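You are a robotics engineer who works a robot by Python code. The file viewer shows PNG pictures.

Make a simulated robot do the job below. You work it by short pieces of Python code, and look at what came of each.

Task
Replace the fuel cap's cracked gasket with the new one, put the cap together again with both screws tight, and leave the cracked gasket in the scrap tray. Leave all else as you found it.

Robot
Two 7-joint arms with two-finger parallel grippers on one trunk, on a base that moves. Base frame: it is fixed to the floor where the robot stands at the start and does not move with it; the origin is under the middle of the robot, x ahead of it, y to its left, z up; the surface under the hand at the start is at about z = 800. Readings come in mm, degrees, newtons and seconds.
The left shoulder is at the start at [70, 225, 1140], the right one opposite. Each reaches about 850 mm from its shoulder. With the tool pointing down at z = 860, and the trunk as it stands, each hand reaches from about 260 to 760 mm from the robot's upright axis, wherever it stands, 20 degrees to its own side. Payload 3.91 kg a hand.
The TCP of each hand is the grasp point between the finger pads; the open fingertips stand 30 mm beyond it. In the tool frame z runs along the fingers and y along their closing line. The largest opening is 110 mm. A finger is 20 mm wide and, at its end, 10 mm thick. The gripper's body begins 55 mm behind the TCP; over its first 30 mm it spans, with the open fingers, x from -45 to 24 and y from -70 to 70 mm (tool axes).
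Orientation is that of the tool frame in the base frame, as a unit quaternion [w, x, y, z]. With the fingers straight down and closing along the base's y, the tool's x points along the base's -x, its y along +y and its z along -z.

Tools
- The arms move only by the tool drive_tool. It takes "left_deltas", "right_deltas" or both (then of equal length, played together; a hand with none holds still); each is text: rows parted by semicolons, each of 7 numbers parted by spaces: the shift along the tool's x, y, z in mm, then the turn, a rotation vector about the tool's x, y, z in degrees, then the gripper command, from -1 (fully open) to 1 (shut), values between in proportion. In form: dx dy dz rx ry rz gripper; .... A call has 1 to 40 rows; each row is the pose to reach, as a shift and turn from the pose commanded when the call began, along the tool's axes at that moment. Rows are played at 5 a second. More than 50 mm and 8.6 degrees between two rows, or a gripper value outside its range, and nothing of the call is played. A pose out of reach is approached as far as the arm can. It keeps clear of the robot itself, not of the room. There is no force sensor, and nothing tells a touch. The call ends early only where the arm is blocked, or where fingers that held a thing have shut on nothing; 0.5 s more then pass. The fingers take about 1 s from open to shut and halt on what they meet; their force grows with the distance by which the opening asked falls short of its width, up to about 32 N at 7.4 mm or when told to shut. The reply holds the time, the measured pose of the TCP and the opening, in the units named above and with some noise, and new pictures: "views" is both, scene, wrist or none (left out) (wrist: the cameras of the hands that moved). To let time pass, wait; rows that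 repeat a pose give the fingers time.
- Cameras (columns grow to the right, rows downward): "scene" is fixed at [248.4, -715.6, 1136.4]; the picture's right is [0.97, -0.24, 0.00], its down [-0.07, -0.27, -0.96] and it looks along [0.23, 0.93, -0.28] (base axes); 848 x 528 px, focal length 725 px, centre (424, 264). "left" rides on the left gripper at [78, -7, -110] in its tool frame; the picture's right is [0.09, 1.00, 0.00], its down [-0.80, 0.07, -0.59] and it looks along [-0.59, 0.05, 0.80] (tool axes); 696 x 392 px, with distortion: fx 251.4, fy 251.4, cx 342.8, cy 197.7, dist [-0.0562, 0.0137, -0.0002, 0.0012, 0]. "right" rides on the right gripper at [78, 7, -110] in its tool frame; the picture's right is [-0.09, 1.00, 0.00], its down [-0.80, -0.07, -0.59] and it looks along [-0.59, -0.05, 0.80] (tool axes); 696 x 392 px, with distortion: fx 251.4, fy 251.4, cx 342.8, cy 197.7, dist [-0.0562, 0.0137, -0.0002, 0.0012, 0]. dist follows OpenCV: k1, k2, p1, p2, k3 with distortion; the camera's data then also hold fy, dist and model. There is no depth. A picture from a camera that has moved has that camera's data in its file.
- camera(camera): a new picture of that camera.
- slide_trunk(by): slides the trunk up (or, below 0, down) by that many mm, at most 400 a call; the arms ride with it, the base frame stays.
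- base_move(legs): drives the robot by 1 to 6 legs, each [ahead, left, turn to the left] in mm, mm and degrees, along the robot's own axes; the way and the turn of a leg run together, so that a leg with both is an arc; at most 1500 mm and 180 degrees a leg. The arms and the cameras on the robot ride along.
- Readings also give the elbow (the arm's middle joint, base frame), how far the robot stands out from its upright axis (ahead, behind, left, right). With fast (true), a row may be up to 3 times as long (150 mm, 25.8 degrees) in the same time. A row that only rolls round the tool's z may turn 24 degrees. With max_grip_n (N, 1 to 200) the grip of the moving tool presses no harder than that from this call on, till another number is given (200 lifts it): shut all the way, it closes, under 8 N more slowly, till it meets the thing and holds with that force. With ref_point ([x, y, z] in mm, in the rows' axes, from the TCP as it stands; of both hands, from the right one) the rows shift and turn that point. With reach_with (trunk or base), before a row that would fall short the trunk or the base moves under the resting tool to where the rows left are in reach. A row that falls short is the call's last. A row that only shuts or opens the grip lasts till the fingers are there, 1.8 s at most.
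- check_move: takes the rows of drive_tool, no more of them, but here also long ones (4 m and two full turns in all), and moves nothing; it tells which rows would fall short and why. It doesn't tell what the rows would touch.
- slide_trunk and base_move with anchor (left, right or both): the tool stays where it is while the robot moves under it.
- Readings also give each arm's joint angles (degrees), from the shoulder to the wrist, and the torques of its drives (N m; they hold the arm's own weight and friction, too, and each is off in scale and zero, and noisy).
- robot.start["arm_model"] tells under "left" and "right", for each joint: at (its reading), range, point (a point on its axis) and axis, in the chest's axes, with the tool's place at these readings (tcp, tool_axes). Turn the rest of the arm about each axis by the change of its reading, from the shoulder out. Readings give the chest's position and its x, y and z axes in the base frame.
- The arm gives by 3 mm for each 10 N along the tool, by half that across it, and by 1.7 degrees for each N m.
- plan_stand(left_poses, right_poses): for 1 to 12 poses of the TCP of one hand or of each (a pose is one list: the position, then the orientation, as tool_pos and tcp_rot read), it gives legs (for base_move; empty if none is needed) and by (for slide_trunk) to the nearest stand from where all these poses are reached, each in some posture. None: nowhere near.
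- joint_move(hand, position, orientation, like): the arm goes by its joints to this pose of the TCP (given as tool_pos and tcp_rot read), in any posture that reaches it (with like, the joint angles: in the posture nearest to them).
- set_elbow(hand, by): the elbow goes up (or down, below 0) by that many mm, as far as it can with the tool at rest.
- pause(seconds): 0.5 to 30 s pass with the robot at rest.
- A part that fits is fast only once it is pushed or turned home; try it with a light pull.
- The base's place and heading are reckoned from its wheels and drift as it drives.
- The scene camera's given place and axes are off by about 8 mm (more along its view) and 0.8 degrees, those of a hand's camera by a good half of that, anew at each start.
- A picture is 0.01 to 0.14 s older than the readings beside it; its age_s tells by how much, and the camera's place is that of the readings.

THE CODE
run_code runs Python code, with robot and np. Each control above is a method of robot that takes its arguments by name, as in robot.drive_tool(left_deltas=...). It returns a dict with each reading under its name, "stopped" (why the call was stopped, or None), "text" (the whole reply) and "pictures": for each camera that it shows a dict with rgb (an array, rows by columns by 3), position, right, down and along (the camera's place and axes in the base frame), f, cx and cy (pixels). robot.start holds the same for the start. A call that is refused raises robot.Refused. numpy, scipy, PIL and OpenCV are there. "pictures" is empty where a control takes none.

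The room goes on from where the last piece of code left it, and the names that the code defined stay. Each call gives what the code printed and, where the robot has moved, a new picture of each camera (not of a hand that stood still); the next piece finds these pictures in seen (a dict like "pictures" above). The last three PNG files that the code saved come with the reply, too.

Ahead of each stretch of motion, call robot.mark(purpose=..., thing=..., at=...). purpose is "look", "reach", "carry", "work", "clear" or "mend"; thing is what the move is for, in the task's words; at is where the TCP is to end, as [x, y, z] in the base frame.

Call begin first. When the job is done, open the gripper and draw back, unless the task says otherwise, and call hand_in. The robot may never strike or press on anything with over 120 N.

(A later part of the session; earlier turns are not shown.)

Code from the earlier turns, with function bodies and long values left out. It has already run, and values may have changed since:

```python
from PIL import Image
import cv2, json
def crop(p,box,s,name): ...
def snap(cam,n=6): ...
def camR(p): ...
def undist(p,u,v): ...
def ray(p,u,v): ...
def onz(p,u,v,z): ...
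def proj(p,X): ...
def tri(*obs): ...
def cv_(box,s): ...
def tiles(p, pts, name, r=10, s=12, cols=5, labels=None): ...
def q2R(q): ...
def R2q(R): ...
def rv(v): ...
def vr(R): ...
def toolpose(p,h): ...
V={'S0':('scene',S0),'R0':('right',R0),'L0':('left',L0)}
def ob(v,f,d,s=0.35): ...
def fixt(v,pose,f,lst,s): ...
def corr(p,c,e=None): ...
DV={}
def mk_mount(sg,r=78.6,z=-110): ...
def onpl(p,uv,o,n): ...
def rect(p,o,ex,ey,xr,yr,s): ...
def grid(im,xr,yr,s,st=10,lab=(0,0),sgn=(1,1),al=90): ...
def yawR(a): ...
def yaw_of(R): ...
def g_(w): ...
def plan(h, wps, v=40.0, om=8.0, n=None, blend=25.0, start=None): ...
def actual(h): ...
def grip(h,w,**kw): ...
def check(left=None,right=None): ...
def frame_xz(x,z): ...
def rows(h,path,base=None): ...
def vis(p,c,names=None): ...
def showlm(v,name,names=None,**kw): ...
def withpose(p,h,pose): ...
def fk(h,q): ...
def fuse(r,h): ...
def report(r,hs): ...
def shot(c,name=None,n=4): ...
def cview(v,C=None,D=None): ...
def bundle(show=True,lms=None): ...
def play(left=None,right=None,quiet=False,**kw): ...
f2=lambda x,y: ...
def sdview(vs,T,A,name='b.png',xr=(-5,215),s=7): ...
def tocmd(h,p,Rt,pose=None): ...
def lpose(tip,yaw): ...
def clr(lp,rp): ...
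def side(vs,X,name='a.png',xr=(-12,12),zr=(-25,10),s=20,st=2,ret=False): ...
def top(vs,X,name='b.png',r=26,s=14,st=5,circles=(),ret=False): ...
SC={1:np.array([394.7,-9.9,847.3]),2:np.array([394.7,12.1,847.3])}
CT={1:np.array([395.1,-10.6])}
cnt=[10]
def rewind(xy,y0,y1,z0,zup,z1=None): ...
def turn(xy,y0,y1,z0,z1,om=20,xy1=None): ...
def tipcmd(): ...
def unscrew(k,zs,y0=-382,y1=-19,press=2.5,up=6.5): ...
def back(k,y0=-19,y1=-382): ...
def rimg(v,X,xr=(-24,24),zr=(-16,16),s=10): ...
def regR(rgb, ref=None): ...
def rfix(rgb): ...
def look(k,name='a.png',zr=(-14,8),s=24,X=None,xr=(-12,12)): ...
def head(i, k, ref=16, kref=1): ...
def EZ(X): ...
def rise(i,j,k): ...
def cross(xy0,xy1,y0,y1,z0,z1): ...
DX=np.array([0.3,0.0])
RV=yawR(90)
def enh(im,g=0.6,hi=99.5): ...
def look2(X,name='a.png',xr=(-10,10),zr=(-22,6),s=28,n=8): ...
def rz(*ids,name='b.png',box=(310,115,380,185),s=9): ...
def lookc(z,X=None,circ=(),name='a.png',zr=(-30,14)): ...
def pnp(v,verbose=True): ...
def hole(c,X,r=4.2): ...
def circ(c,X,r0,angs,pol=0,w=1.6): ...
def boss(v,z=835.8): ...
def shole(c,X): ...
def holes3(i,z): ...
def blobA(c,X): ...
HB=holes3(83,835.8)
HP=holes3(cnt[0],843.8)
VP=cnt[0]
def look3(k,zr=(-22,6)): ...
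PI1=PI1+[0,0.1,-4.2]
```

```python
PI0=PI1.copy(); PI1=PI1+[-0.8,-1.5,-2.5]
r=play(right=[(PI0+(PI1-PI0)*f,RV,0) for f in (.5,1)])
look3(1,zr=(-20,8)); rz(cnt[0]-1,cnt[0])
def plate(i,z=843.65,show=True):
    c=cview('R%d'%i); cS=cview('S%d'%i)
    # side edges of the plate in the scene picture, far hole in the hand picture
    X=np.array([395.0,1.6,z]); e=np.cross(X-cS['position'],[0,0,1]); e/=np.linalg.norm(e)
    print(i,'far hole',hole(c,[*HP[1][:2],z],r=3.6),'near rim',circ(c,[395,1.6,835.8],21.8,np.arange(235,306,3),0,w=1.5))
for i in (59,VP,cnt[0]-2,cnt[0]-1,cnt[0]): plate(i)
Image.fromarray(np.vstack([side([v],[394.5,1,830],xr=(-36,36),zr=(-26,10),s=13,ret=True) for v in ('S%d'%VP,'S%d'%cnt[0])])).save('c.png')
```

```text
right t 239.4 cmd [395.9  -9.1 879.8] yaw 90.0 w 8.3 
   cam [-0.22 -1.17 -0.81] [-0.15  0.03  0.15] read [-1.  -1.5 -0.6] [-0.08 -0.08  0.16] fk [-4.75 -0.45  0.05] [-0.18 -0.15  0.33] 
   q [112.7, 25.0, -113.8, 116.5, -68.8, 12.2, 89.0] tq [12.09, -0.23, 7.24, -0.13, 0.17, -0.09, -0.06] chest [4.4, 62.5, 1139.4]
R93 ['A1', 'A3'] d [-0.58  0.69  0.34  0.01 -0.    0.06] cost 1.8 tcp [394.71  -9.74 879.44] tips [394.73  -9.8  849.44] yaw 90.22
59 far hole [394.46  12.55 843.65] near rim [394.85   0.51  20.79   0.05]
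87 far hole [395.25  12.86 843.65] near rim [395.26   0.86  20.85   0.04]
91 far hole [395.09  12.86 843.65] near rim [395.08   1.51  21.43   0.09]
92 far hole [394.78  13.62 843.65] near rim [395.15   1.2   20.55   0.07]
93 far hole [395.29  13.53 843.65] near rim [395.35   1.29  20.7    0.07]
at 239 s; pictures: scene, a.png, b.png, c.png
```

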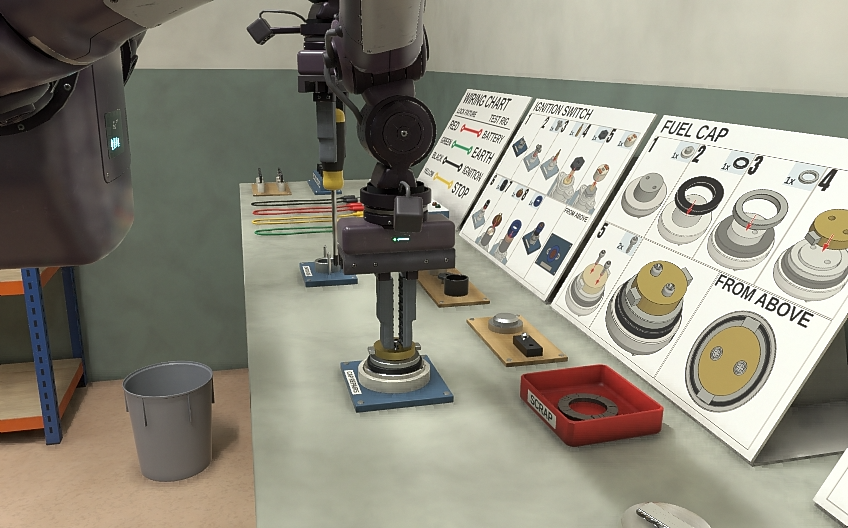

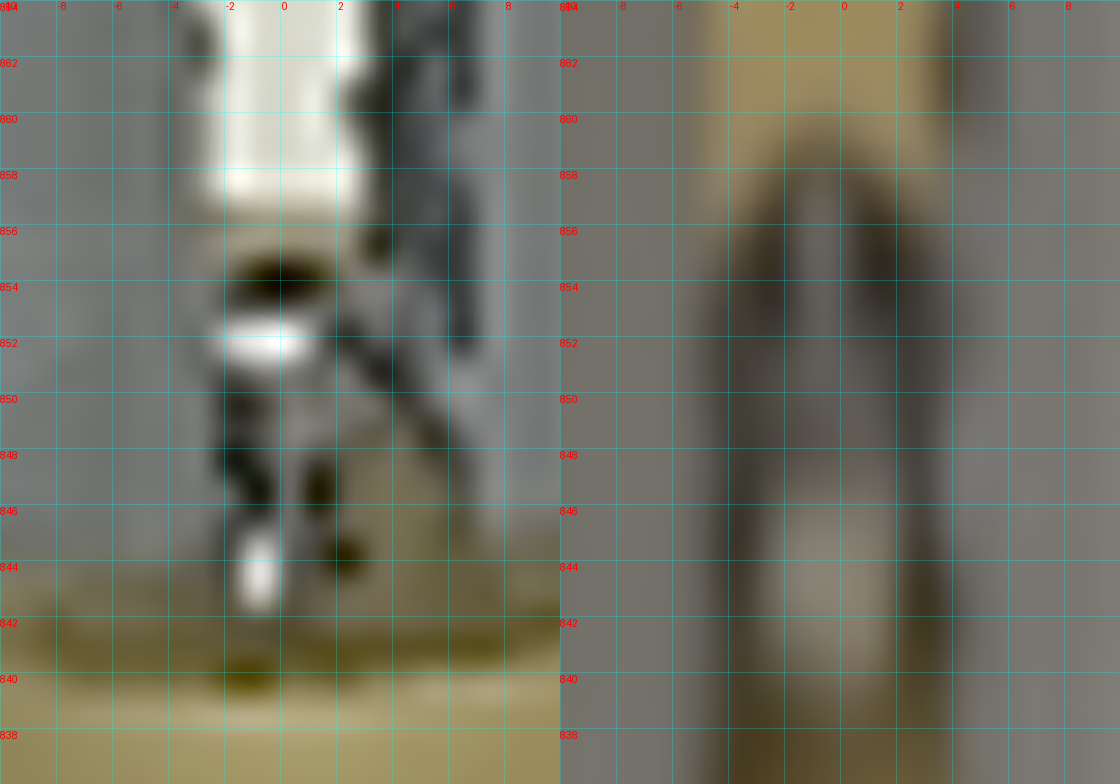

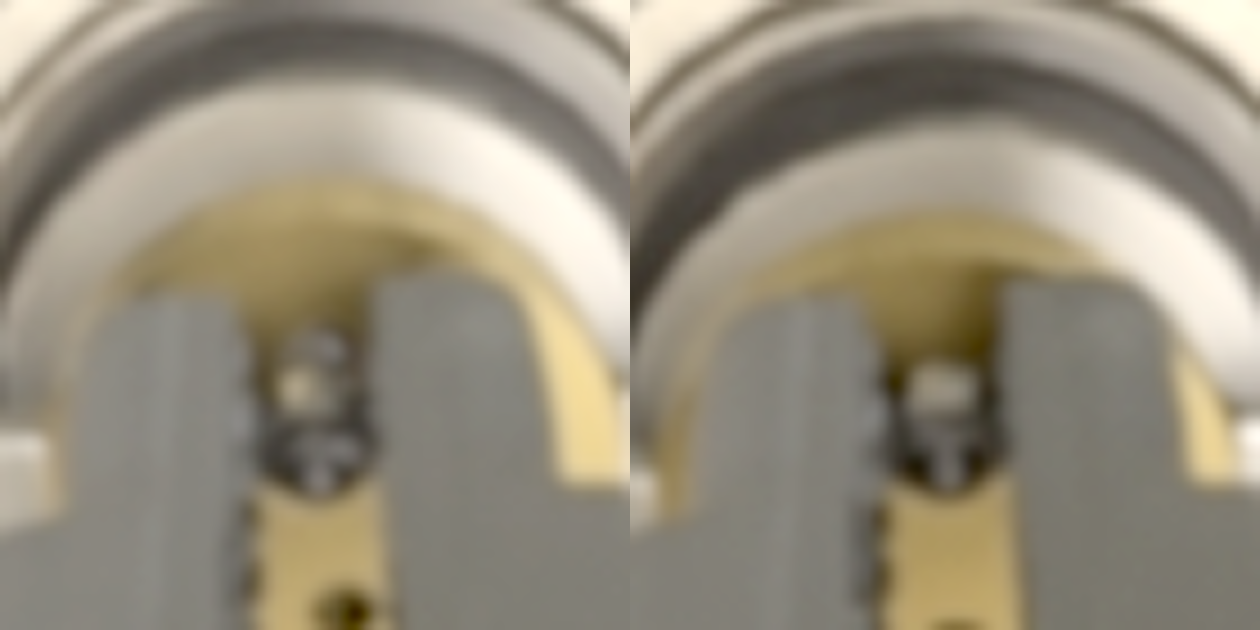

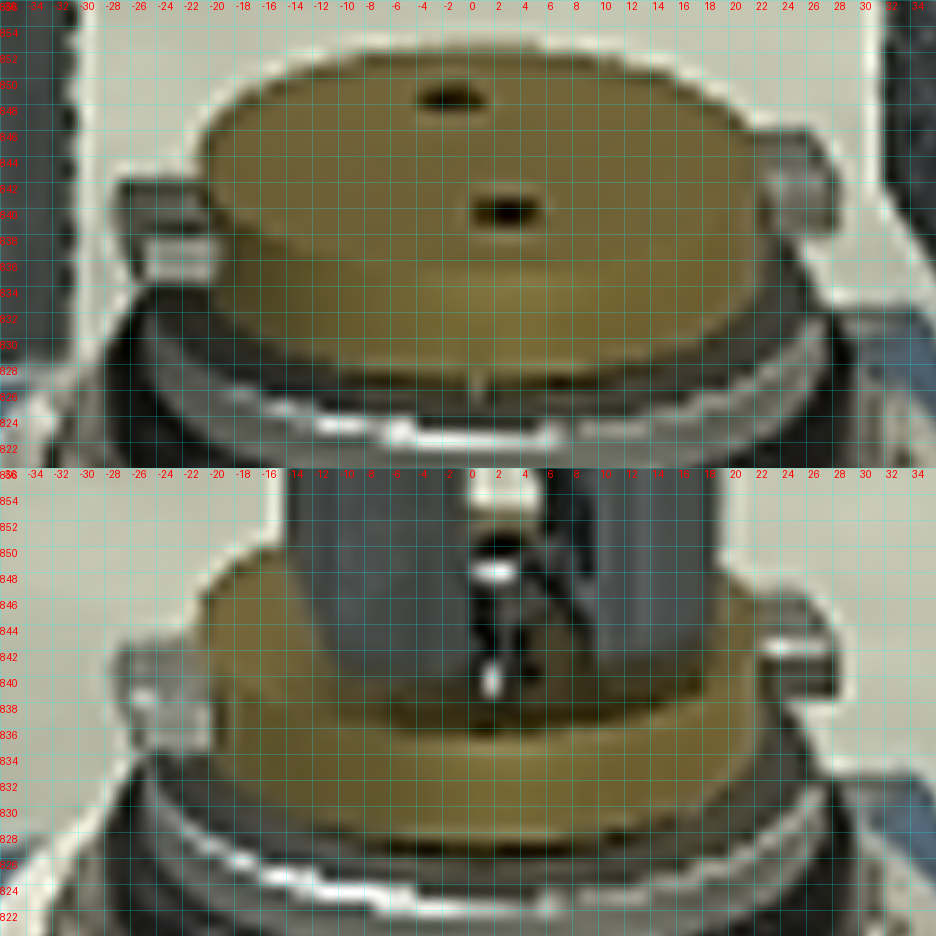

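```python
look3(1); plate(cnt[0])
i=cnt[0]
Image.fromarray(V['S%d'%i][1]['rgb']).save('b.png')
Image.fromarray(cv2.resize(V['R%d'%i][1]['rgb'],None,fx=2,fy=2,interpolation=cv2.INTER_CUBIC)).save('c.png')
print(HP,HB,SC,CT,DX)
```

```text
R94 ['A1', 'A3'] d [-0.59  0.67  0.33  0.01 -0.01  0.06] cost 1.9 tcp [394.7   -9.76 879.43] tips [394.72  -9.82 849.43] yaw 90.22
94 far hole [395.27  13.51 843.65] near rim [395.37   2.15  21.52   0.06]
[[395.08  -8.81 843.64]
 [395.25  12.85 843.64]] [[395.    -9.37 835.65]
 [394.94  12.26 835.65]] {1: array([394.7,  -9.9, 847.3]), 2: array([394.7,  12.1, 847.3])} {1: array([395.6, -10.4]), 2: array([395.5,  11.9])} [0.3 0. ]
at 239 s; pictures: a.png, b.png, c.png
```

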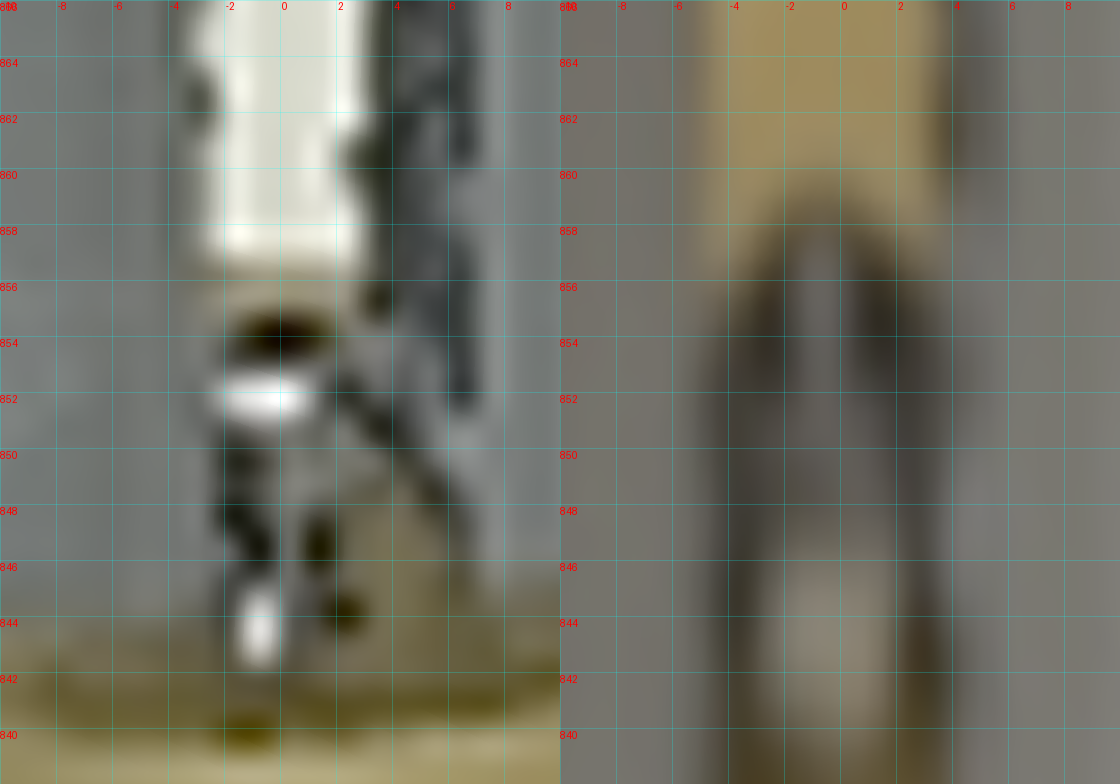

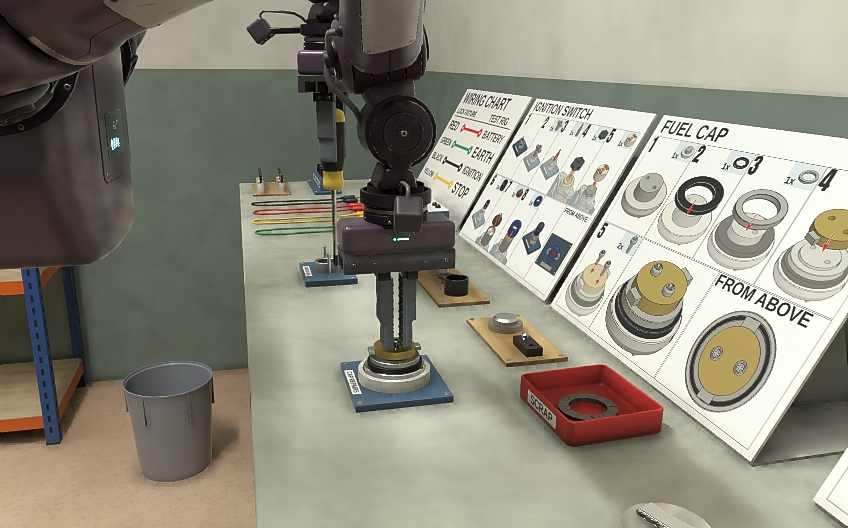

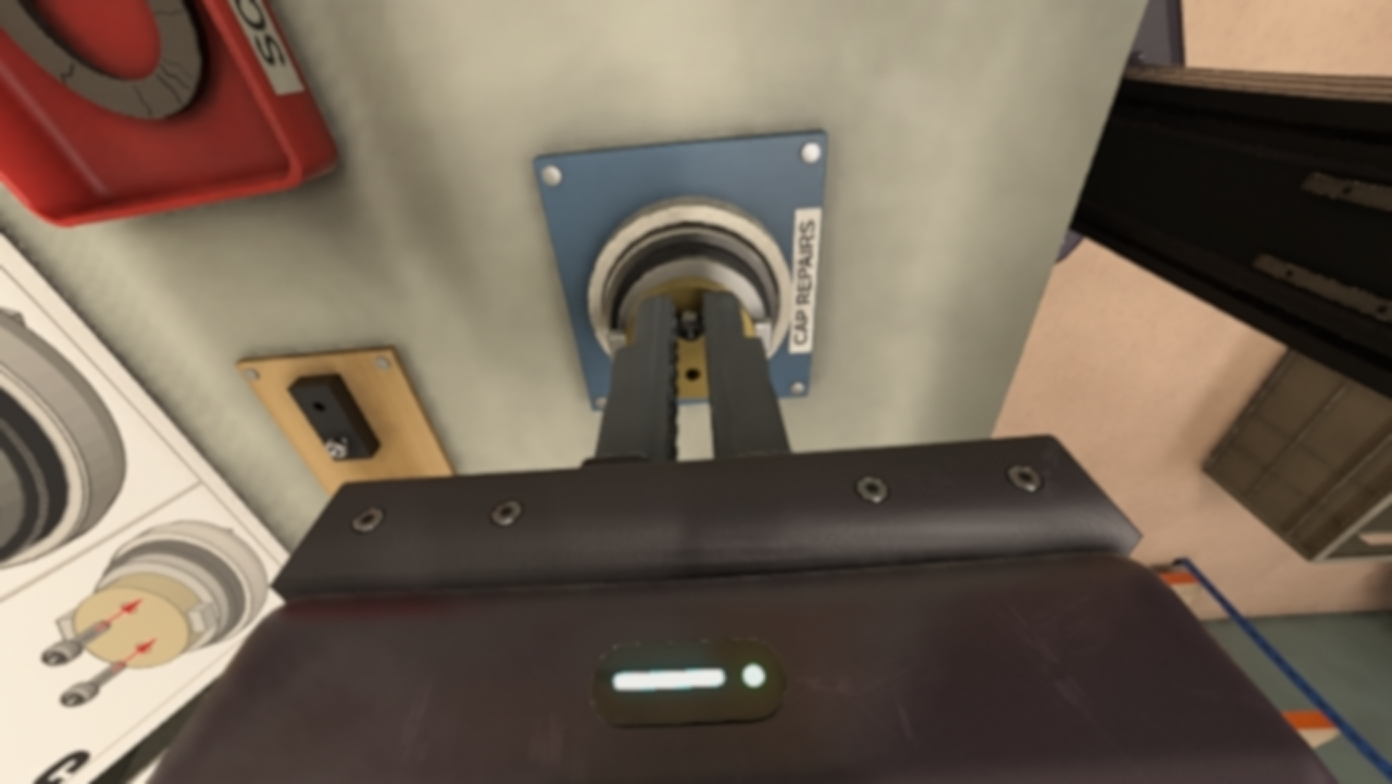

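```python
PI2=PI1+[-0.1,-1.3,-1.0]
robot.mark(purpose='work',thing='first screw',at=list(map(float,PI2)))
play(right=[(PI1+(PI2-PI1)*f,RV,0) for f in (.5,1)],max_grip_n=15)
look3(1); plate(cnt[0]); rz(cnt[0]-1,cnt[0],box=(310,130,380,200))
```

```text
right t 240.3 cmd [395.8 -10.4 878.8] yaw 90.0 w 8.2 
   cam [-0.78  0.06 -1.51] [-0.09 -0.09  0.23] read [-1.2 -0.7  0.3] [-0.08 -0.08  0.16] fk [-4.47 -0.14  0.19] [-0.08 -0.17  0.14] 
   q [112.6, 25.3, -113.9, 116.6, -68.7, 12.0, 89.0] tq [11.85, -0.76, 7.08, 0.07, -0.03, -0.03, -0.01] chest [4.4, 62.7, 1139.4]
R95 ['A1', 'A3'] d [-0.4   0.05  0.28 -0.   -0.    0.03] cost 0.6 tcp [394.41 -10.67 878.48] tips [394.46 -10.71 848.48] yaw 90.23
95 far hole [395.11  12.82 843.65] near rim [395.3    0.17  20.32   0.11]
at 240 s; pictures: scene, a.png, b.png
```

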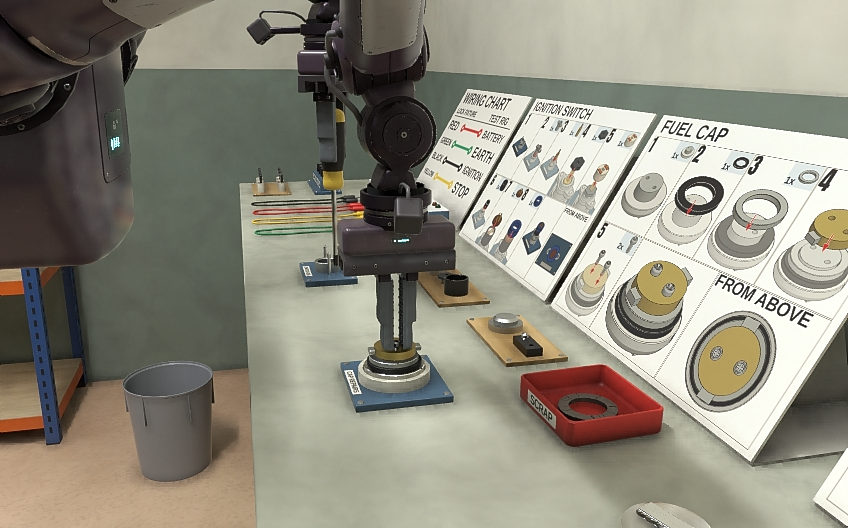

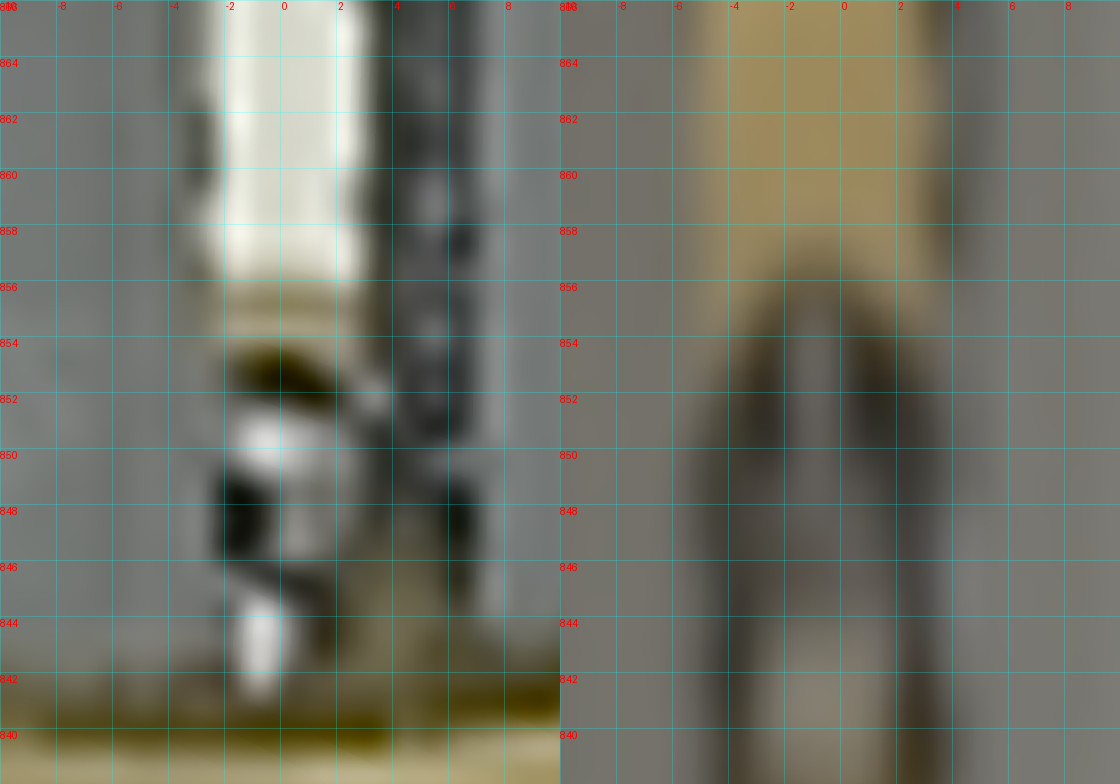

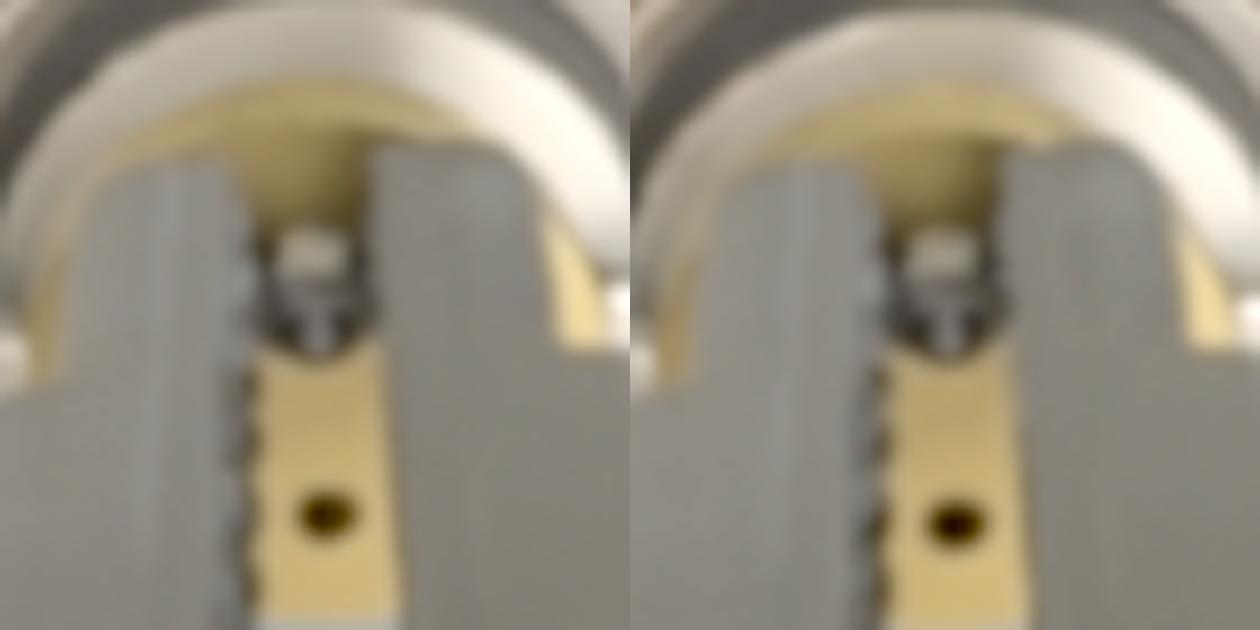

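```python
top(['R94','R95'],[395,1.5,835.7],r=40,s=8,circles=[(0,0,21.8)],name='b.png')
def prof(i,z,y0,y1,x=395):
    c=cview('R%d'%i); im=rect(c,np.array([x,0,z]),[1,0,0],[0,1,0],(-2,2),(y0,y1),10).astype(float).mean(1)
    return im
import matplotlib; matplotlib.use('Agg')
```

```text
Traceback (most recent call last):
  File "code88", line 5, in <module>
    import matplotlib; matplotlib.use('Agg')
    ^^^^^^^^^^^^^^^^^
ModuleNotFoundError: No module named 'matplotlib'
at 240 s; pictures: b.png
```

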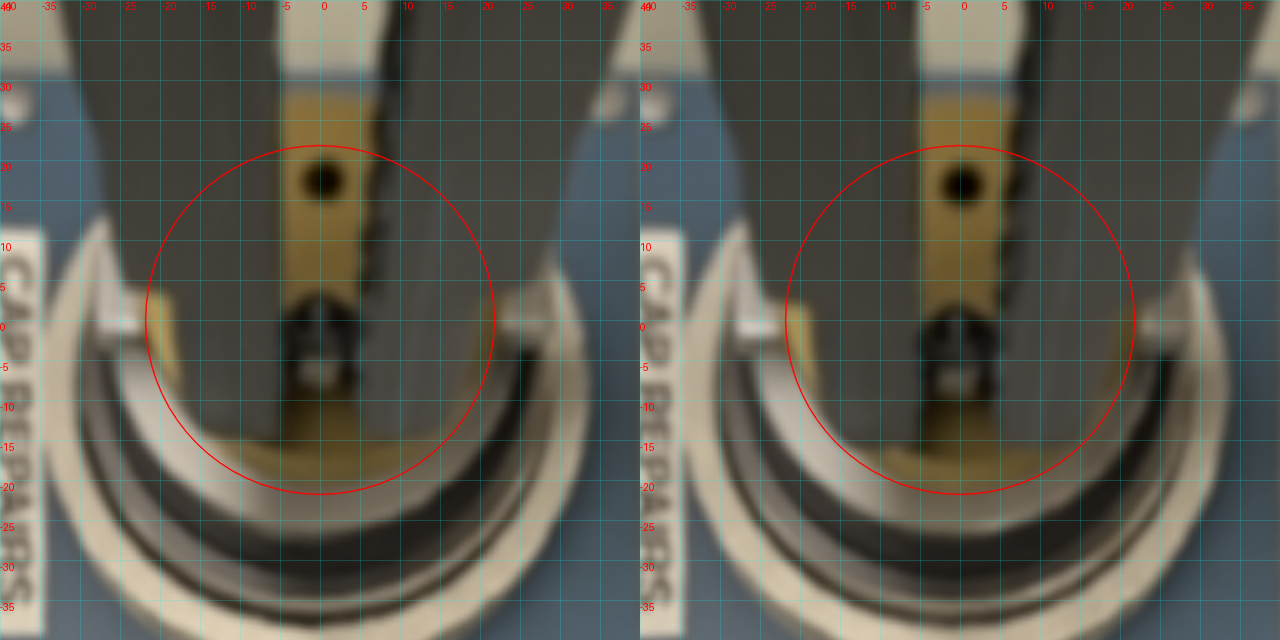

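```python
PI3=PI2+[0,-0.5,-0.4]
robot.mark(purpose='work',thing='first screw',at=list(map(float,PI3)))
play(right=[(PI3,RV,0)],max_grip_n=15)
look3(1); plate(cnt[0]); top(['R95','R96'],[395,1.5,835.7],r=40,s=8,circles=[(0,0,21.8)],name='b.png')
```

```text
right t 240.7 cmd [395.8 -10.9 878.4] yaw 90.0 w 8.2 
   cam [-0.16 -0.78 -1.88] [-0.05  0.02  0.2 ] read [-0.2 -1.6 -0.6] [-0.08  0.08  0.24] fk [-4.14  0.09  0.02] [-0.07 -0.23  0.32] 
   q [112.6, 25.3, -114.0, 116.6, -68.6, 11.9, 88.8] tq [12.74, 0.01, 7.57, -0.39, -0.21, -0.06, -0.07] chest [4.5, 62.6, 1139.3]
R96 ['A1', 'A3'] d [-0.74  0.8   0.4   0.01  0.01  0.02] cost 1.2 tcp [394.88 -11.29 877.56] tips [394.84 -11.32 847.56] yaw 90.24
96 far hole [395.33  11.94 843.65] near rim [395.74  -0.99  20.07   0.13]
at 241 s; pictures: scene, a.png, b.png
```

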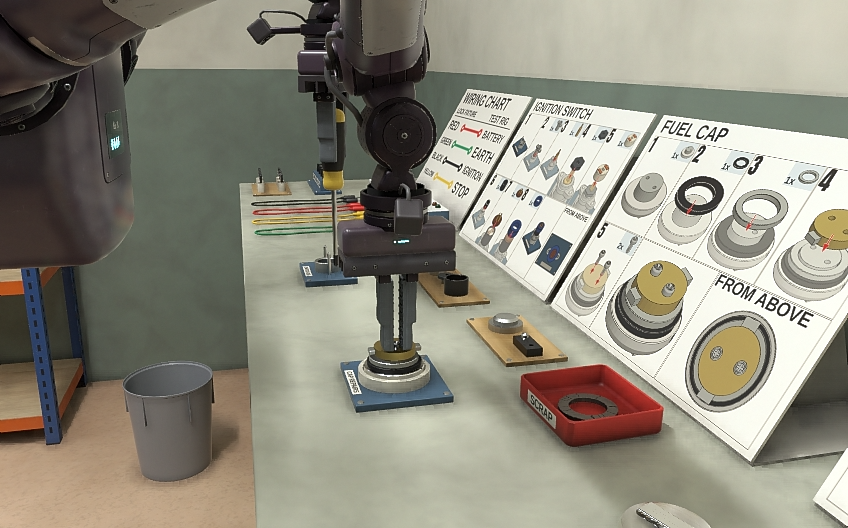

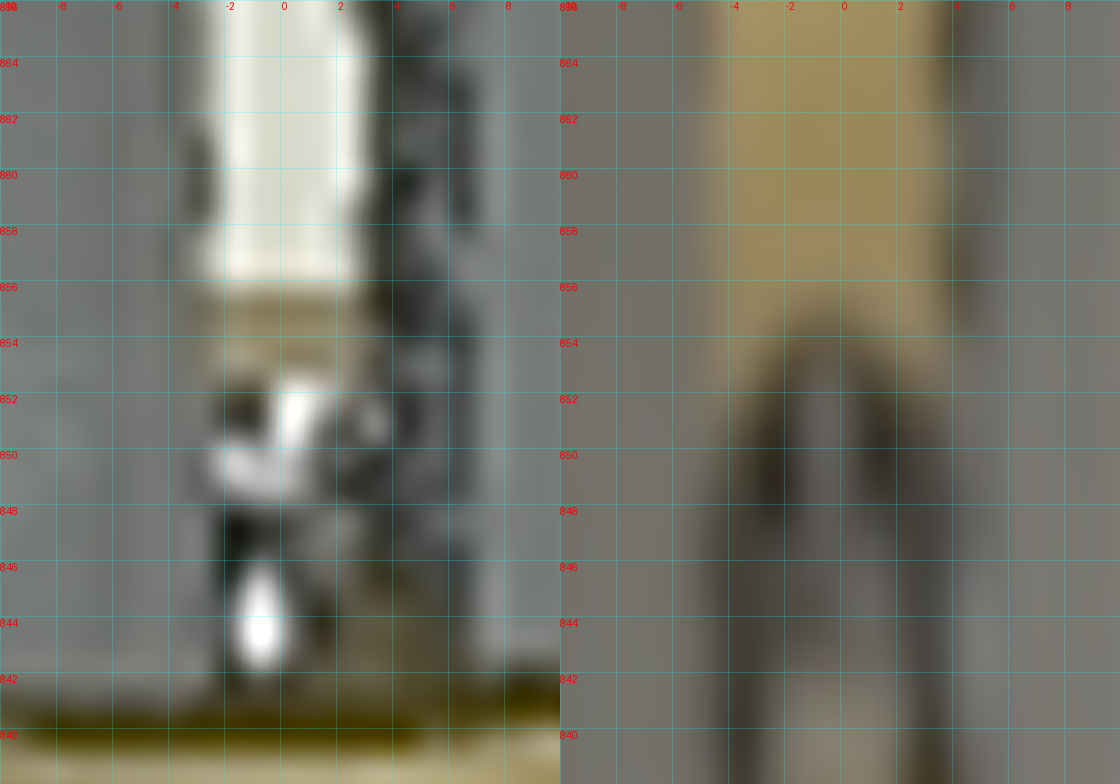

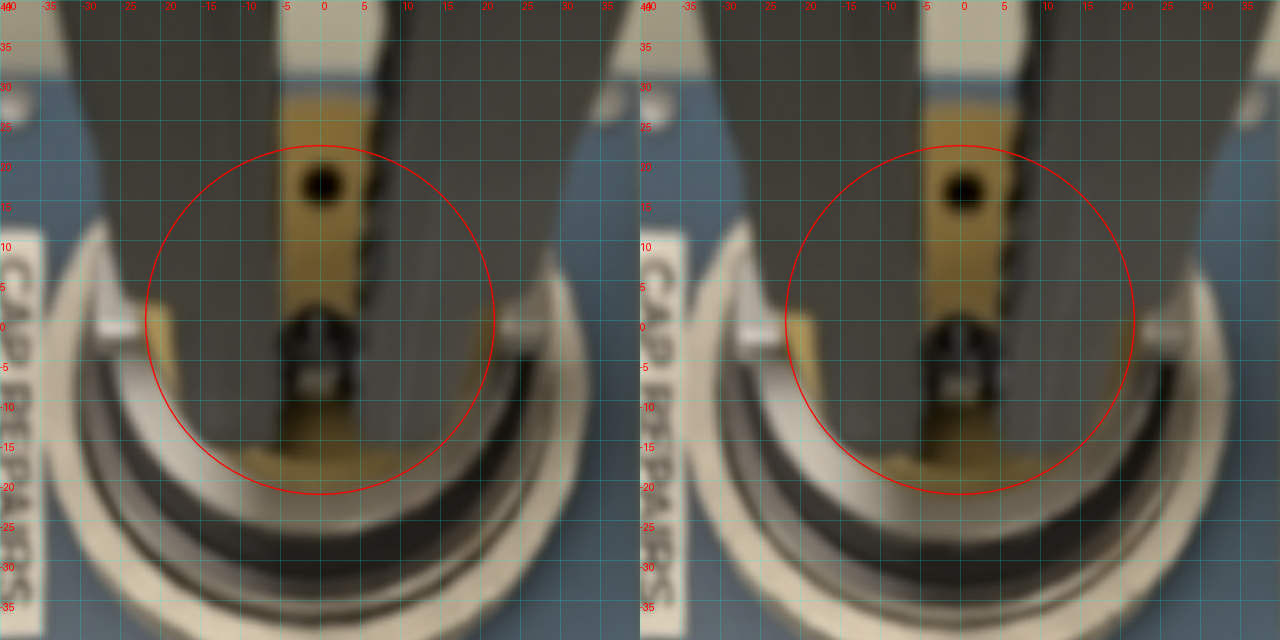

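```python
print([k for k in V if k.startswith('R')][-45:])
print([k for k in DV][-40:])
ims=[]
ids=[i for i in range(78,97) if 'R%d'%i in DV]
for i in ids:
    c=cview('R%d'%i); print(i,c['pose'][0])
    im=rect(c,np.array([395,1.5,825]),[1,0,0],[0,-1,0],(-2,2),(8,48),18)
    im=np.ascontiguousarray(im); cv2.putText(im,str(i),(5,20),0,.6,(255,0,0),1); ims.append(im)
Image.fromarray(np.hstack(ims)).save('a.png')
```

```text
['R45', 'R55', 'R56', 'R57', 'R58', 'R46', 'R47', 'R59', 'R60', 'R61', 'R62', 'R63', 'R64', 'R65', 'R66', 'R67', 'R68', 'R69', 'R70', 'R71', 'R72', 'R73', 'R74', 'R75', 'R76', 'R77', 'R78', 'R79', 'R80', 'R81', 'R82', 'R83', 'R84', 'R85', 'R86', 'R87', 'R88', 'R89', 'R90', 'R91', 'R92', 'R93', 'R94', 'R95', 'R96']
['L1', 'R2', 'R4', 'L4', 'R6', 'L6', 'R9', 'L9', 'R40', 'R42', 'R45', 'R54', 'R59', 'R60', 'R61', 'R64', 'R65', 'R66', 'R69', 'R70', 'R71', 'R75', 'R76', 'R77', 'R79', 'R80', 'R81', 'R82', 'R85', 'R83', 'R86', 'R87', 'R89', 'R90', 'R91', 'R92', 'R93', 'R94', 'R95', 'R96']
79 [395.03   0.75 870.88]
80 [393.74   3.97 866.89]
81 [394.98   1.52 866.86]
82 [395.53   1.   861.  ]
83 [395.99   1.18 859.83]
85 [394.73   1.08 870.26]
86 [395.19   0.88 868.15]
87 [395.76  -0.16 866.56]
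89 [394.98 -10.77 887.56]
90 [394.02 -10.55 885.6 ]
91 [395.04  -9.72 886.22]
92 [396.15  -8.31 882.45]
93 [394.71  -9.74 879.44]
94 [394.7   -9.76 879.43]
95 [394.41 -10.67 878.48]
96 [394.88 -11.29 877.56]
at 241 s; pictures: a.png
```

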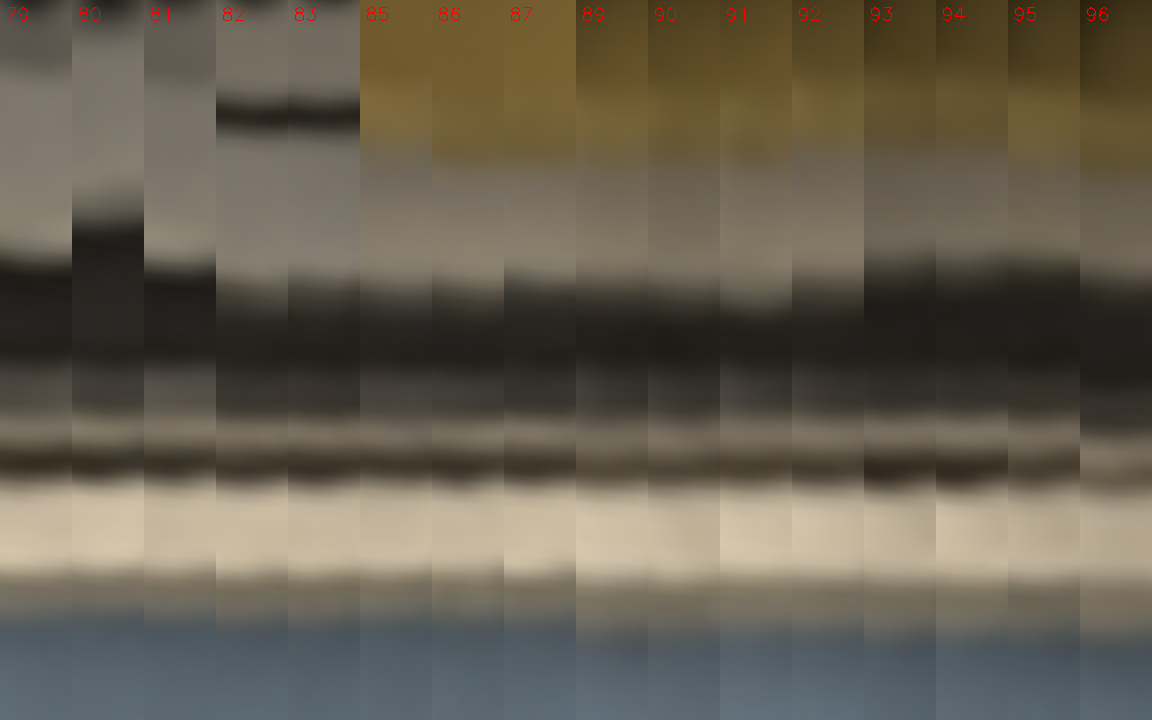

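```python
PI4=PI3+[0,1.0,-0.9]
robot.mark(purpose='work',thing='first screw',at=list(map(float,PI4)))
play(right=[(PI4,RV,0)],max_grip_n=15)
look3(1); plate(cnt[0])
def strips(ids,name='b.png'):
    ims=[]
    for i in ids:
        c=cview('R%d'%i)
        im=rect(c,np.array([395,1.5,825]),[1,0,0],[0,-1,0],(-2,2),(8,48),18)
        im=np.ascontiguousarray(im); cv2.putText(im,str(i),(5,20),0,.6,(255,0,0),1); ims.append(im)
    Image.fromarray(np.hstack(ims)).save(name)
strips(range(89,cnt[0]+1))
```

```text
right t 240.9 cmd [395.8  -9.9 877.5] yaw 90.0 w 8.2 
   cam [-0.16 -1.58 -0.94] [-0.11 -0.    0.16] read [-0.3 -2.5  0.3] [-0.08 -0.08  0.24] fk [-4.05 -1.31  0.58] [-0.14 -0.16  0.11] 
   q [112.5, 25.3, -114.0, 116.5, -68.7, 11.9, 88.9] tq [12.26, -1.33, 8.26, -0.29, 0.28, -0.1, 0.01] chest [4.4, 62.6, 1139.4]
R97 ['A1', 'A3'] d [-0.79  0.8   0.41  0.01  0.01 -0.  ] cost 1.2 tcp [394.78 -11.14 877.58] tips [394.79 -11.18 847.58] yaw 90.20
97 far hole [395.29  12.07 843.65] near rim [395.43  -2.95  18.09   0.16]
at 241 s; pictures: scene, a.png, b.png
```

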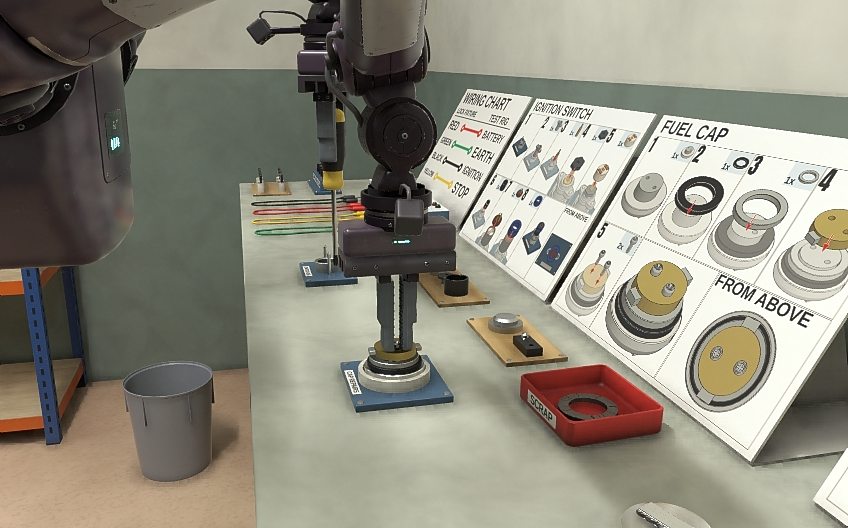

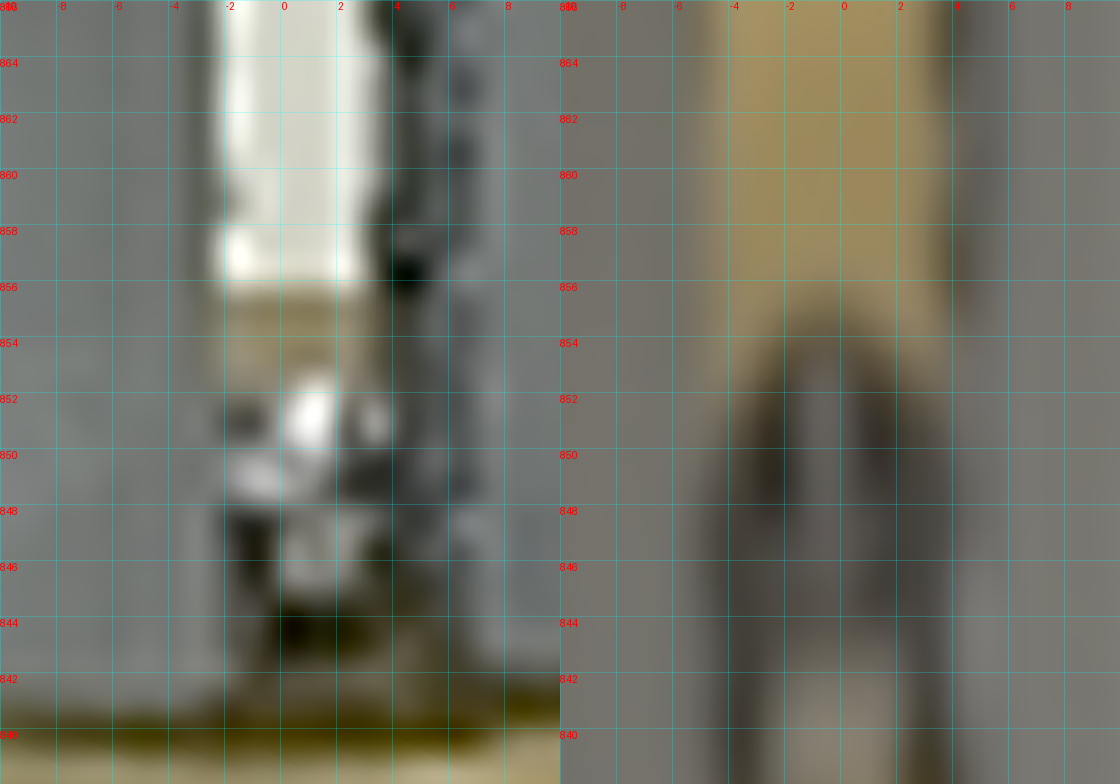

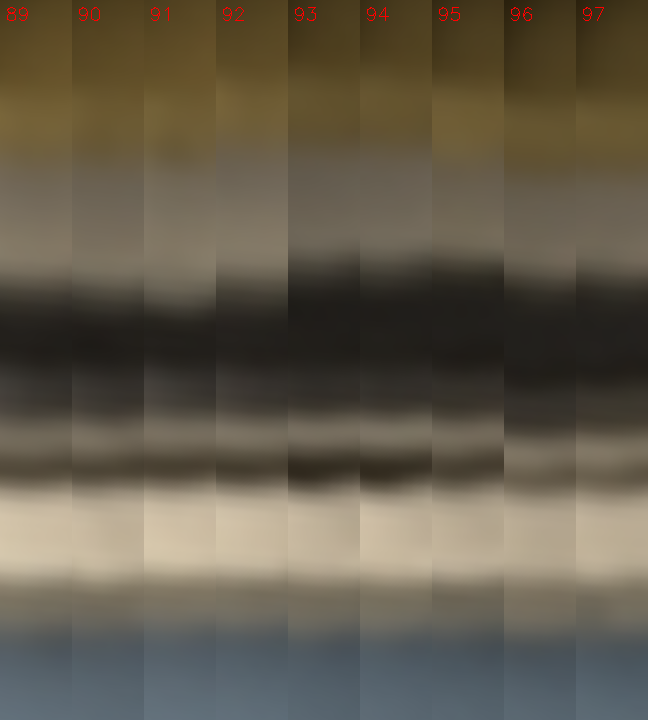

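```python
robot.mark(purpose='clear',thing='first screw',at=list(map(float,PI4+[0,0,14])))
play(right=[(PI4,RV,19)]+[(PI4+[0,0,d],RV,19) for d in (4,14)],max_grip_n=15)
look3(1); plate(cnt[0]); strips(range(89,cnt[0]+1)); rz(cnt[0]-1,cnt[0],name='c.png',box=(310,120,380,190))
```

```text
right t 242.5 cmd [395.8  -9.9 891.5] yaw 90.0 w 19.3 
   cam [-0.11 -2.22 -0.78] [-0.28  0.03  0.15] read [-0.5 -0.3 -0.3] [-0.24  0.08  0.24] fk [-3.61 -1.43  1.62] [-0.07 -0.21  0.13] 
   q [114.0, 25.9, -112.6, 116.9, -70.0, 13.8, 88.9] tq [12.89, -0.49, 7.78, 0.15, 0.09, 0.09, -0.03] chest [4.3, 62.5, 1139.4]
R98 ['A1', 'A3'] d [-0.49 -0.44  0.42 -0.01  0.01  0.  ] cost 0.6 tcp [395.01 -11.59 891.38] tips [394.98 -11.73 861.38] yaw 90.20
98 far hole [395.43  12.19 843.65] near rim [395.48   0.41  21.03   0.06]
at 242 s; pictures: scene, right, a.png, b.png, c.png
```

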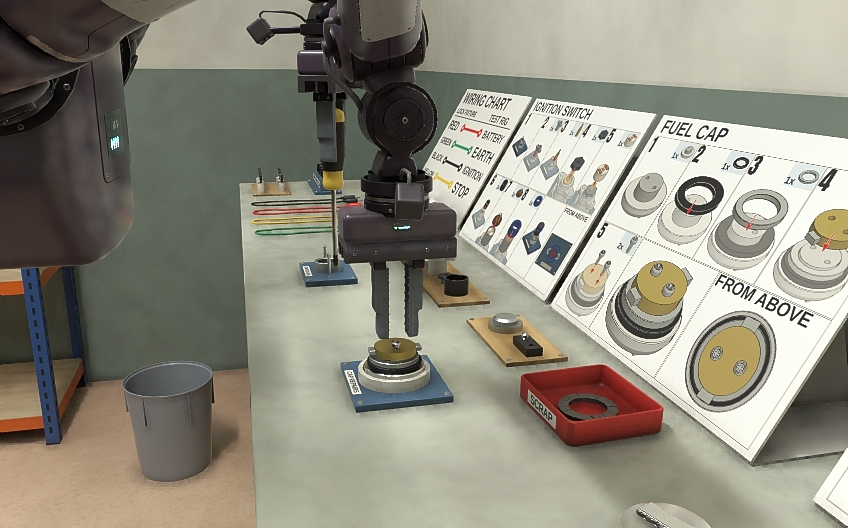

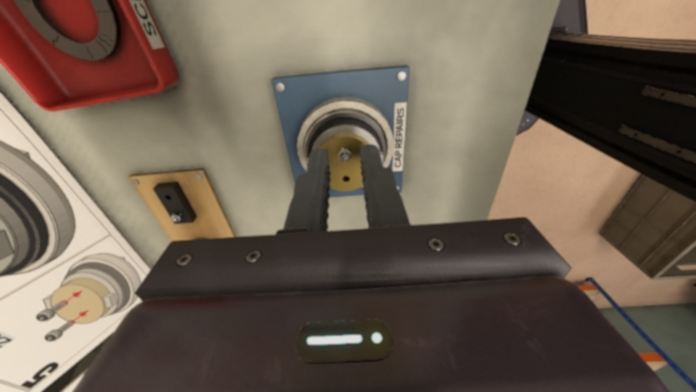

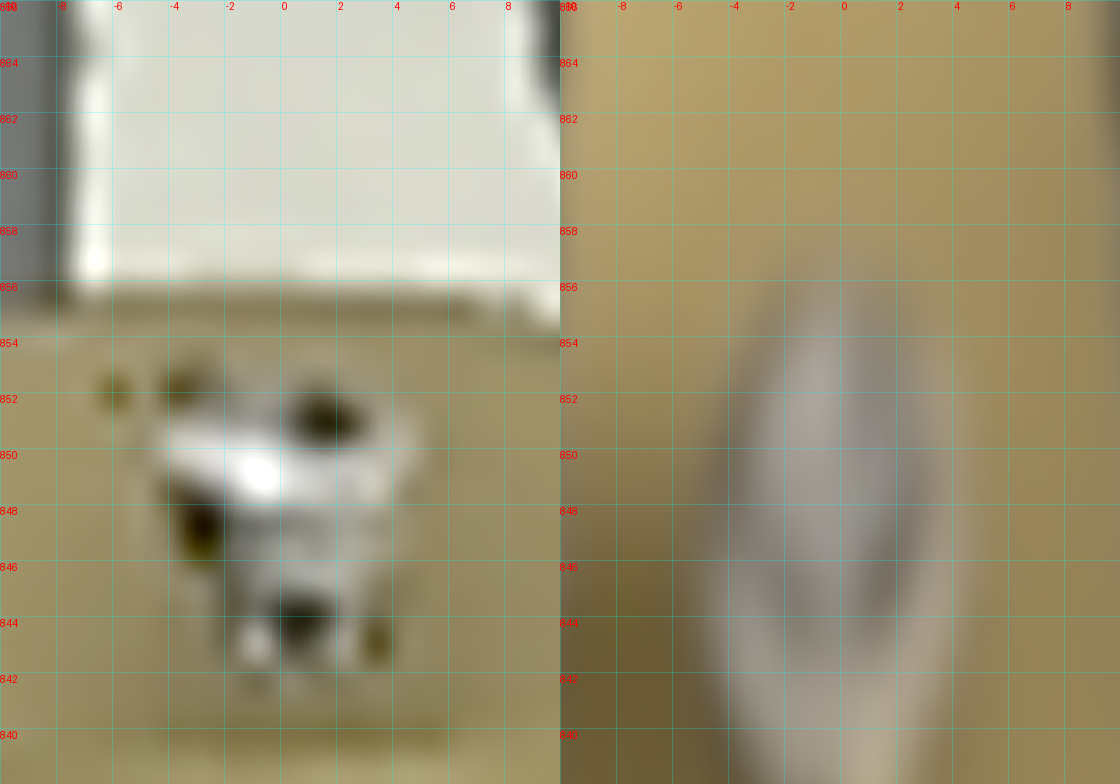

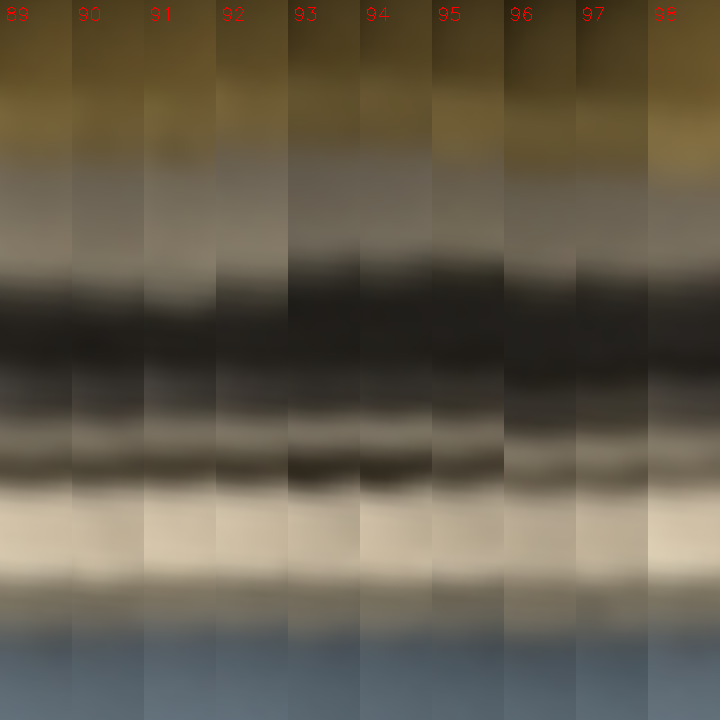

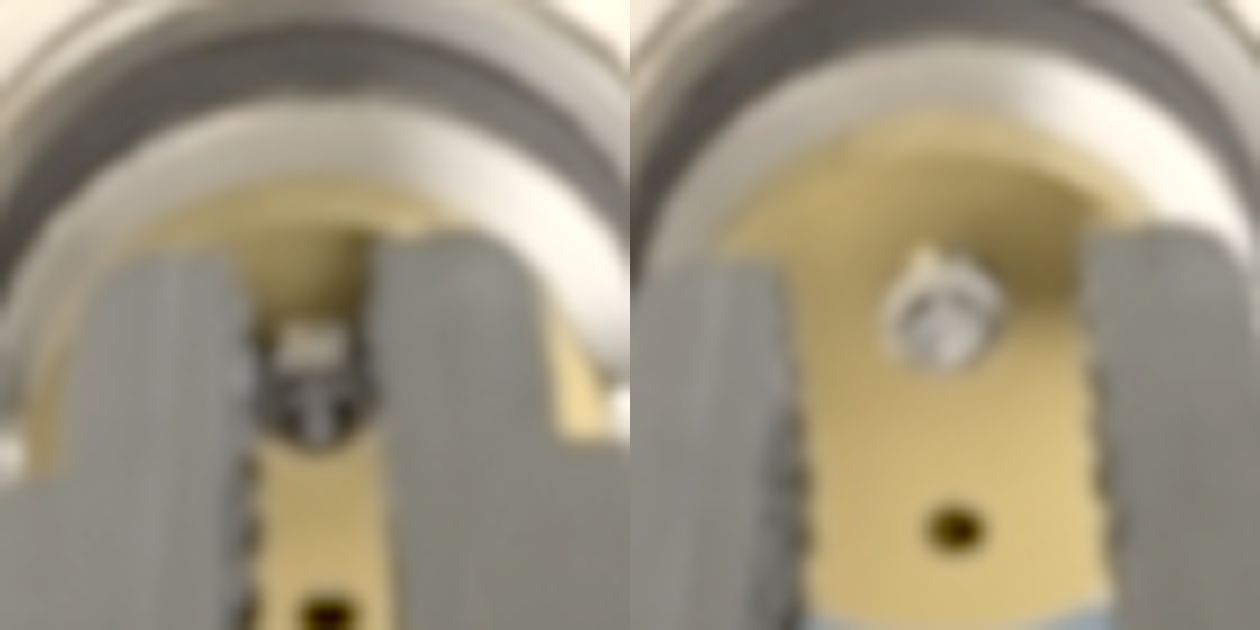

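```python
print([k for k in V if k.startswith('S')])
for i in list(range(30,62)):
    if 'R%d'%i in V: print(i,cview('R%d'%i)['pose'][0],V['R%d'%i][1].get('w'))
ids=[i for i in (9,36,38,39,40,98) if 'S%d'%i in V]
Image.fromarray(np.vstack([np.hstack([cv2.resize(V['S%d'%i][1]['rgb'][325:375,365:427],None,fx=7,fy=7,interpolation=cv2.INTER_CUBIC) for i in ids[k:k+3]]) for k in (0,len(ids)-3)])).save('a.png'); print(ids)
```

```text
['S0', 'S1', 'S2', 'S3', 'S4', 'S5', 'S6', 'S7', 'S8', 'S9', 'S11', 'S12', 'S13', 'S14', 'S15', 'S16', 'S17', 'S18', 'S19', 'S20', 'S21', 'S22', 'S23', 'S24', 'S25', 'S26', 'S27', 'S28', 'S29', 'S30', 'S31', 'S40', 'S41', 'S42', 'S43', 'S44', 'S51', 'S52', 'S53', 'S54', 'S55', 'S56', 'S57', 'S58', 'S47', 'S59', 'S60', 'S61', 'S62', 'S63', 'S64', 'S65', 'S66', 'S67', 'S68', 'S69', 'S70', 'S71', 'S72', 'S73', 'S74', 'S75', 'S76', 'S77', 'S78', 'S79', 'S80', 'S81', 'S82', 'S83', 'S84', 'S85', 'S86', 'S87', 'S88', 'S89', 'S90', 'S91', 'S92', 'S93', 'S94', 'S95', 'S96', 'S97', 'S98']
30 [490.55 -36.46 845.3 ] 25.4
31 [490.65 -36.46 845.71] 25.4
40 [394.06  12.4  890.88] 22.1
42 [393.87  10.98 876.48] 8.0
43 [395.52  11.11 881.53] 8.0
44 [564.33  58.26 877.07] 8.0
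45 [395.68  -9.79 875.1 ] 7.9
46 [565.72  36.14 846.15] 7.9
47 [565.79  36.48 846.46] 19.5
51 [565.39  58.79 856.44] 8.0
52 [565.7   56.48 850.86] 8.0
53 [565.12  55.81 846.54] 8.0
54 [394.13  -9.52 876.38] 19.2
55 [394.53 -10.65 882.13] 7.9
56 [565.1   35.71 856.85] 7.9
57 [565.62  34.05 853.64] 7.9
58 [564.41  34.42 849.75] 7.9
59 [394.66   0.13 867.  ] 67.5
60 [395.58  -0.05 868.62] 55.3
61 [393.9    0.72 881.75] 55.3
[9, 40, 98]
at 242 s; pictures: a.png
```

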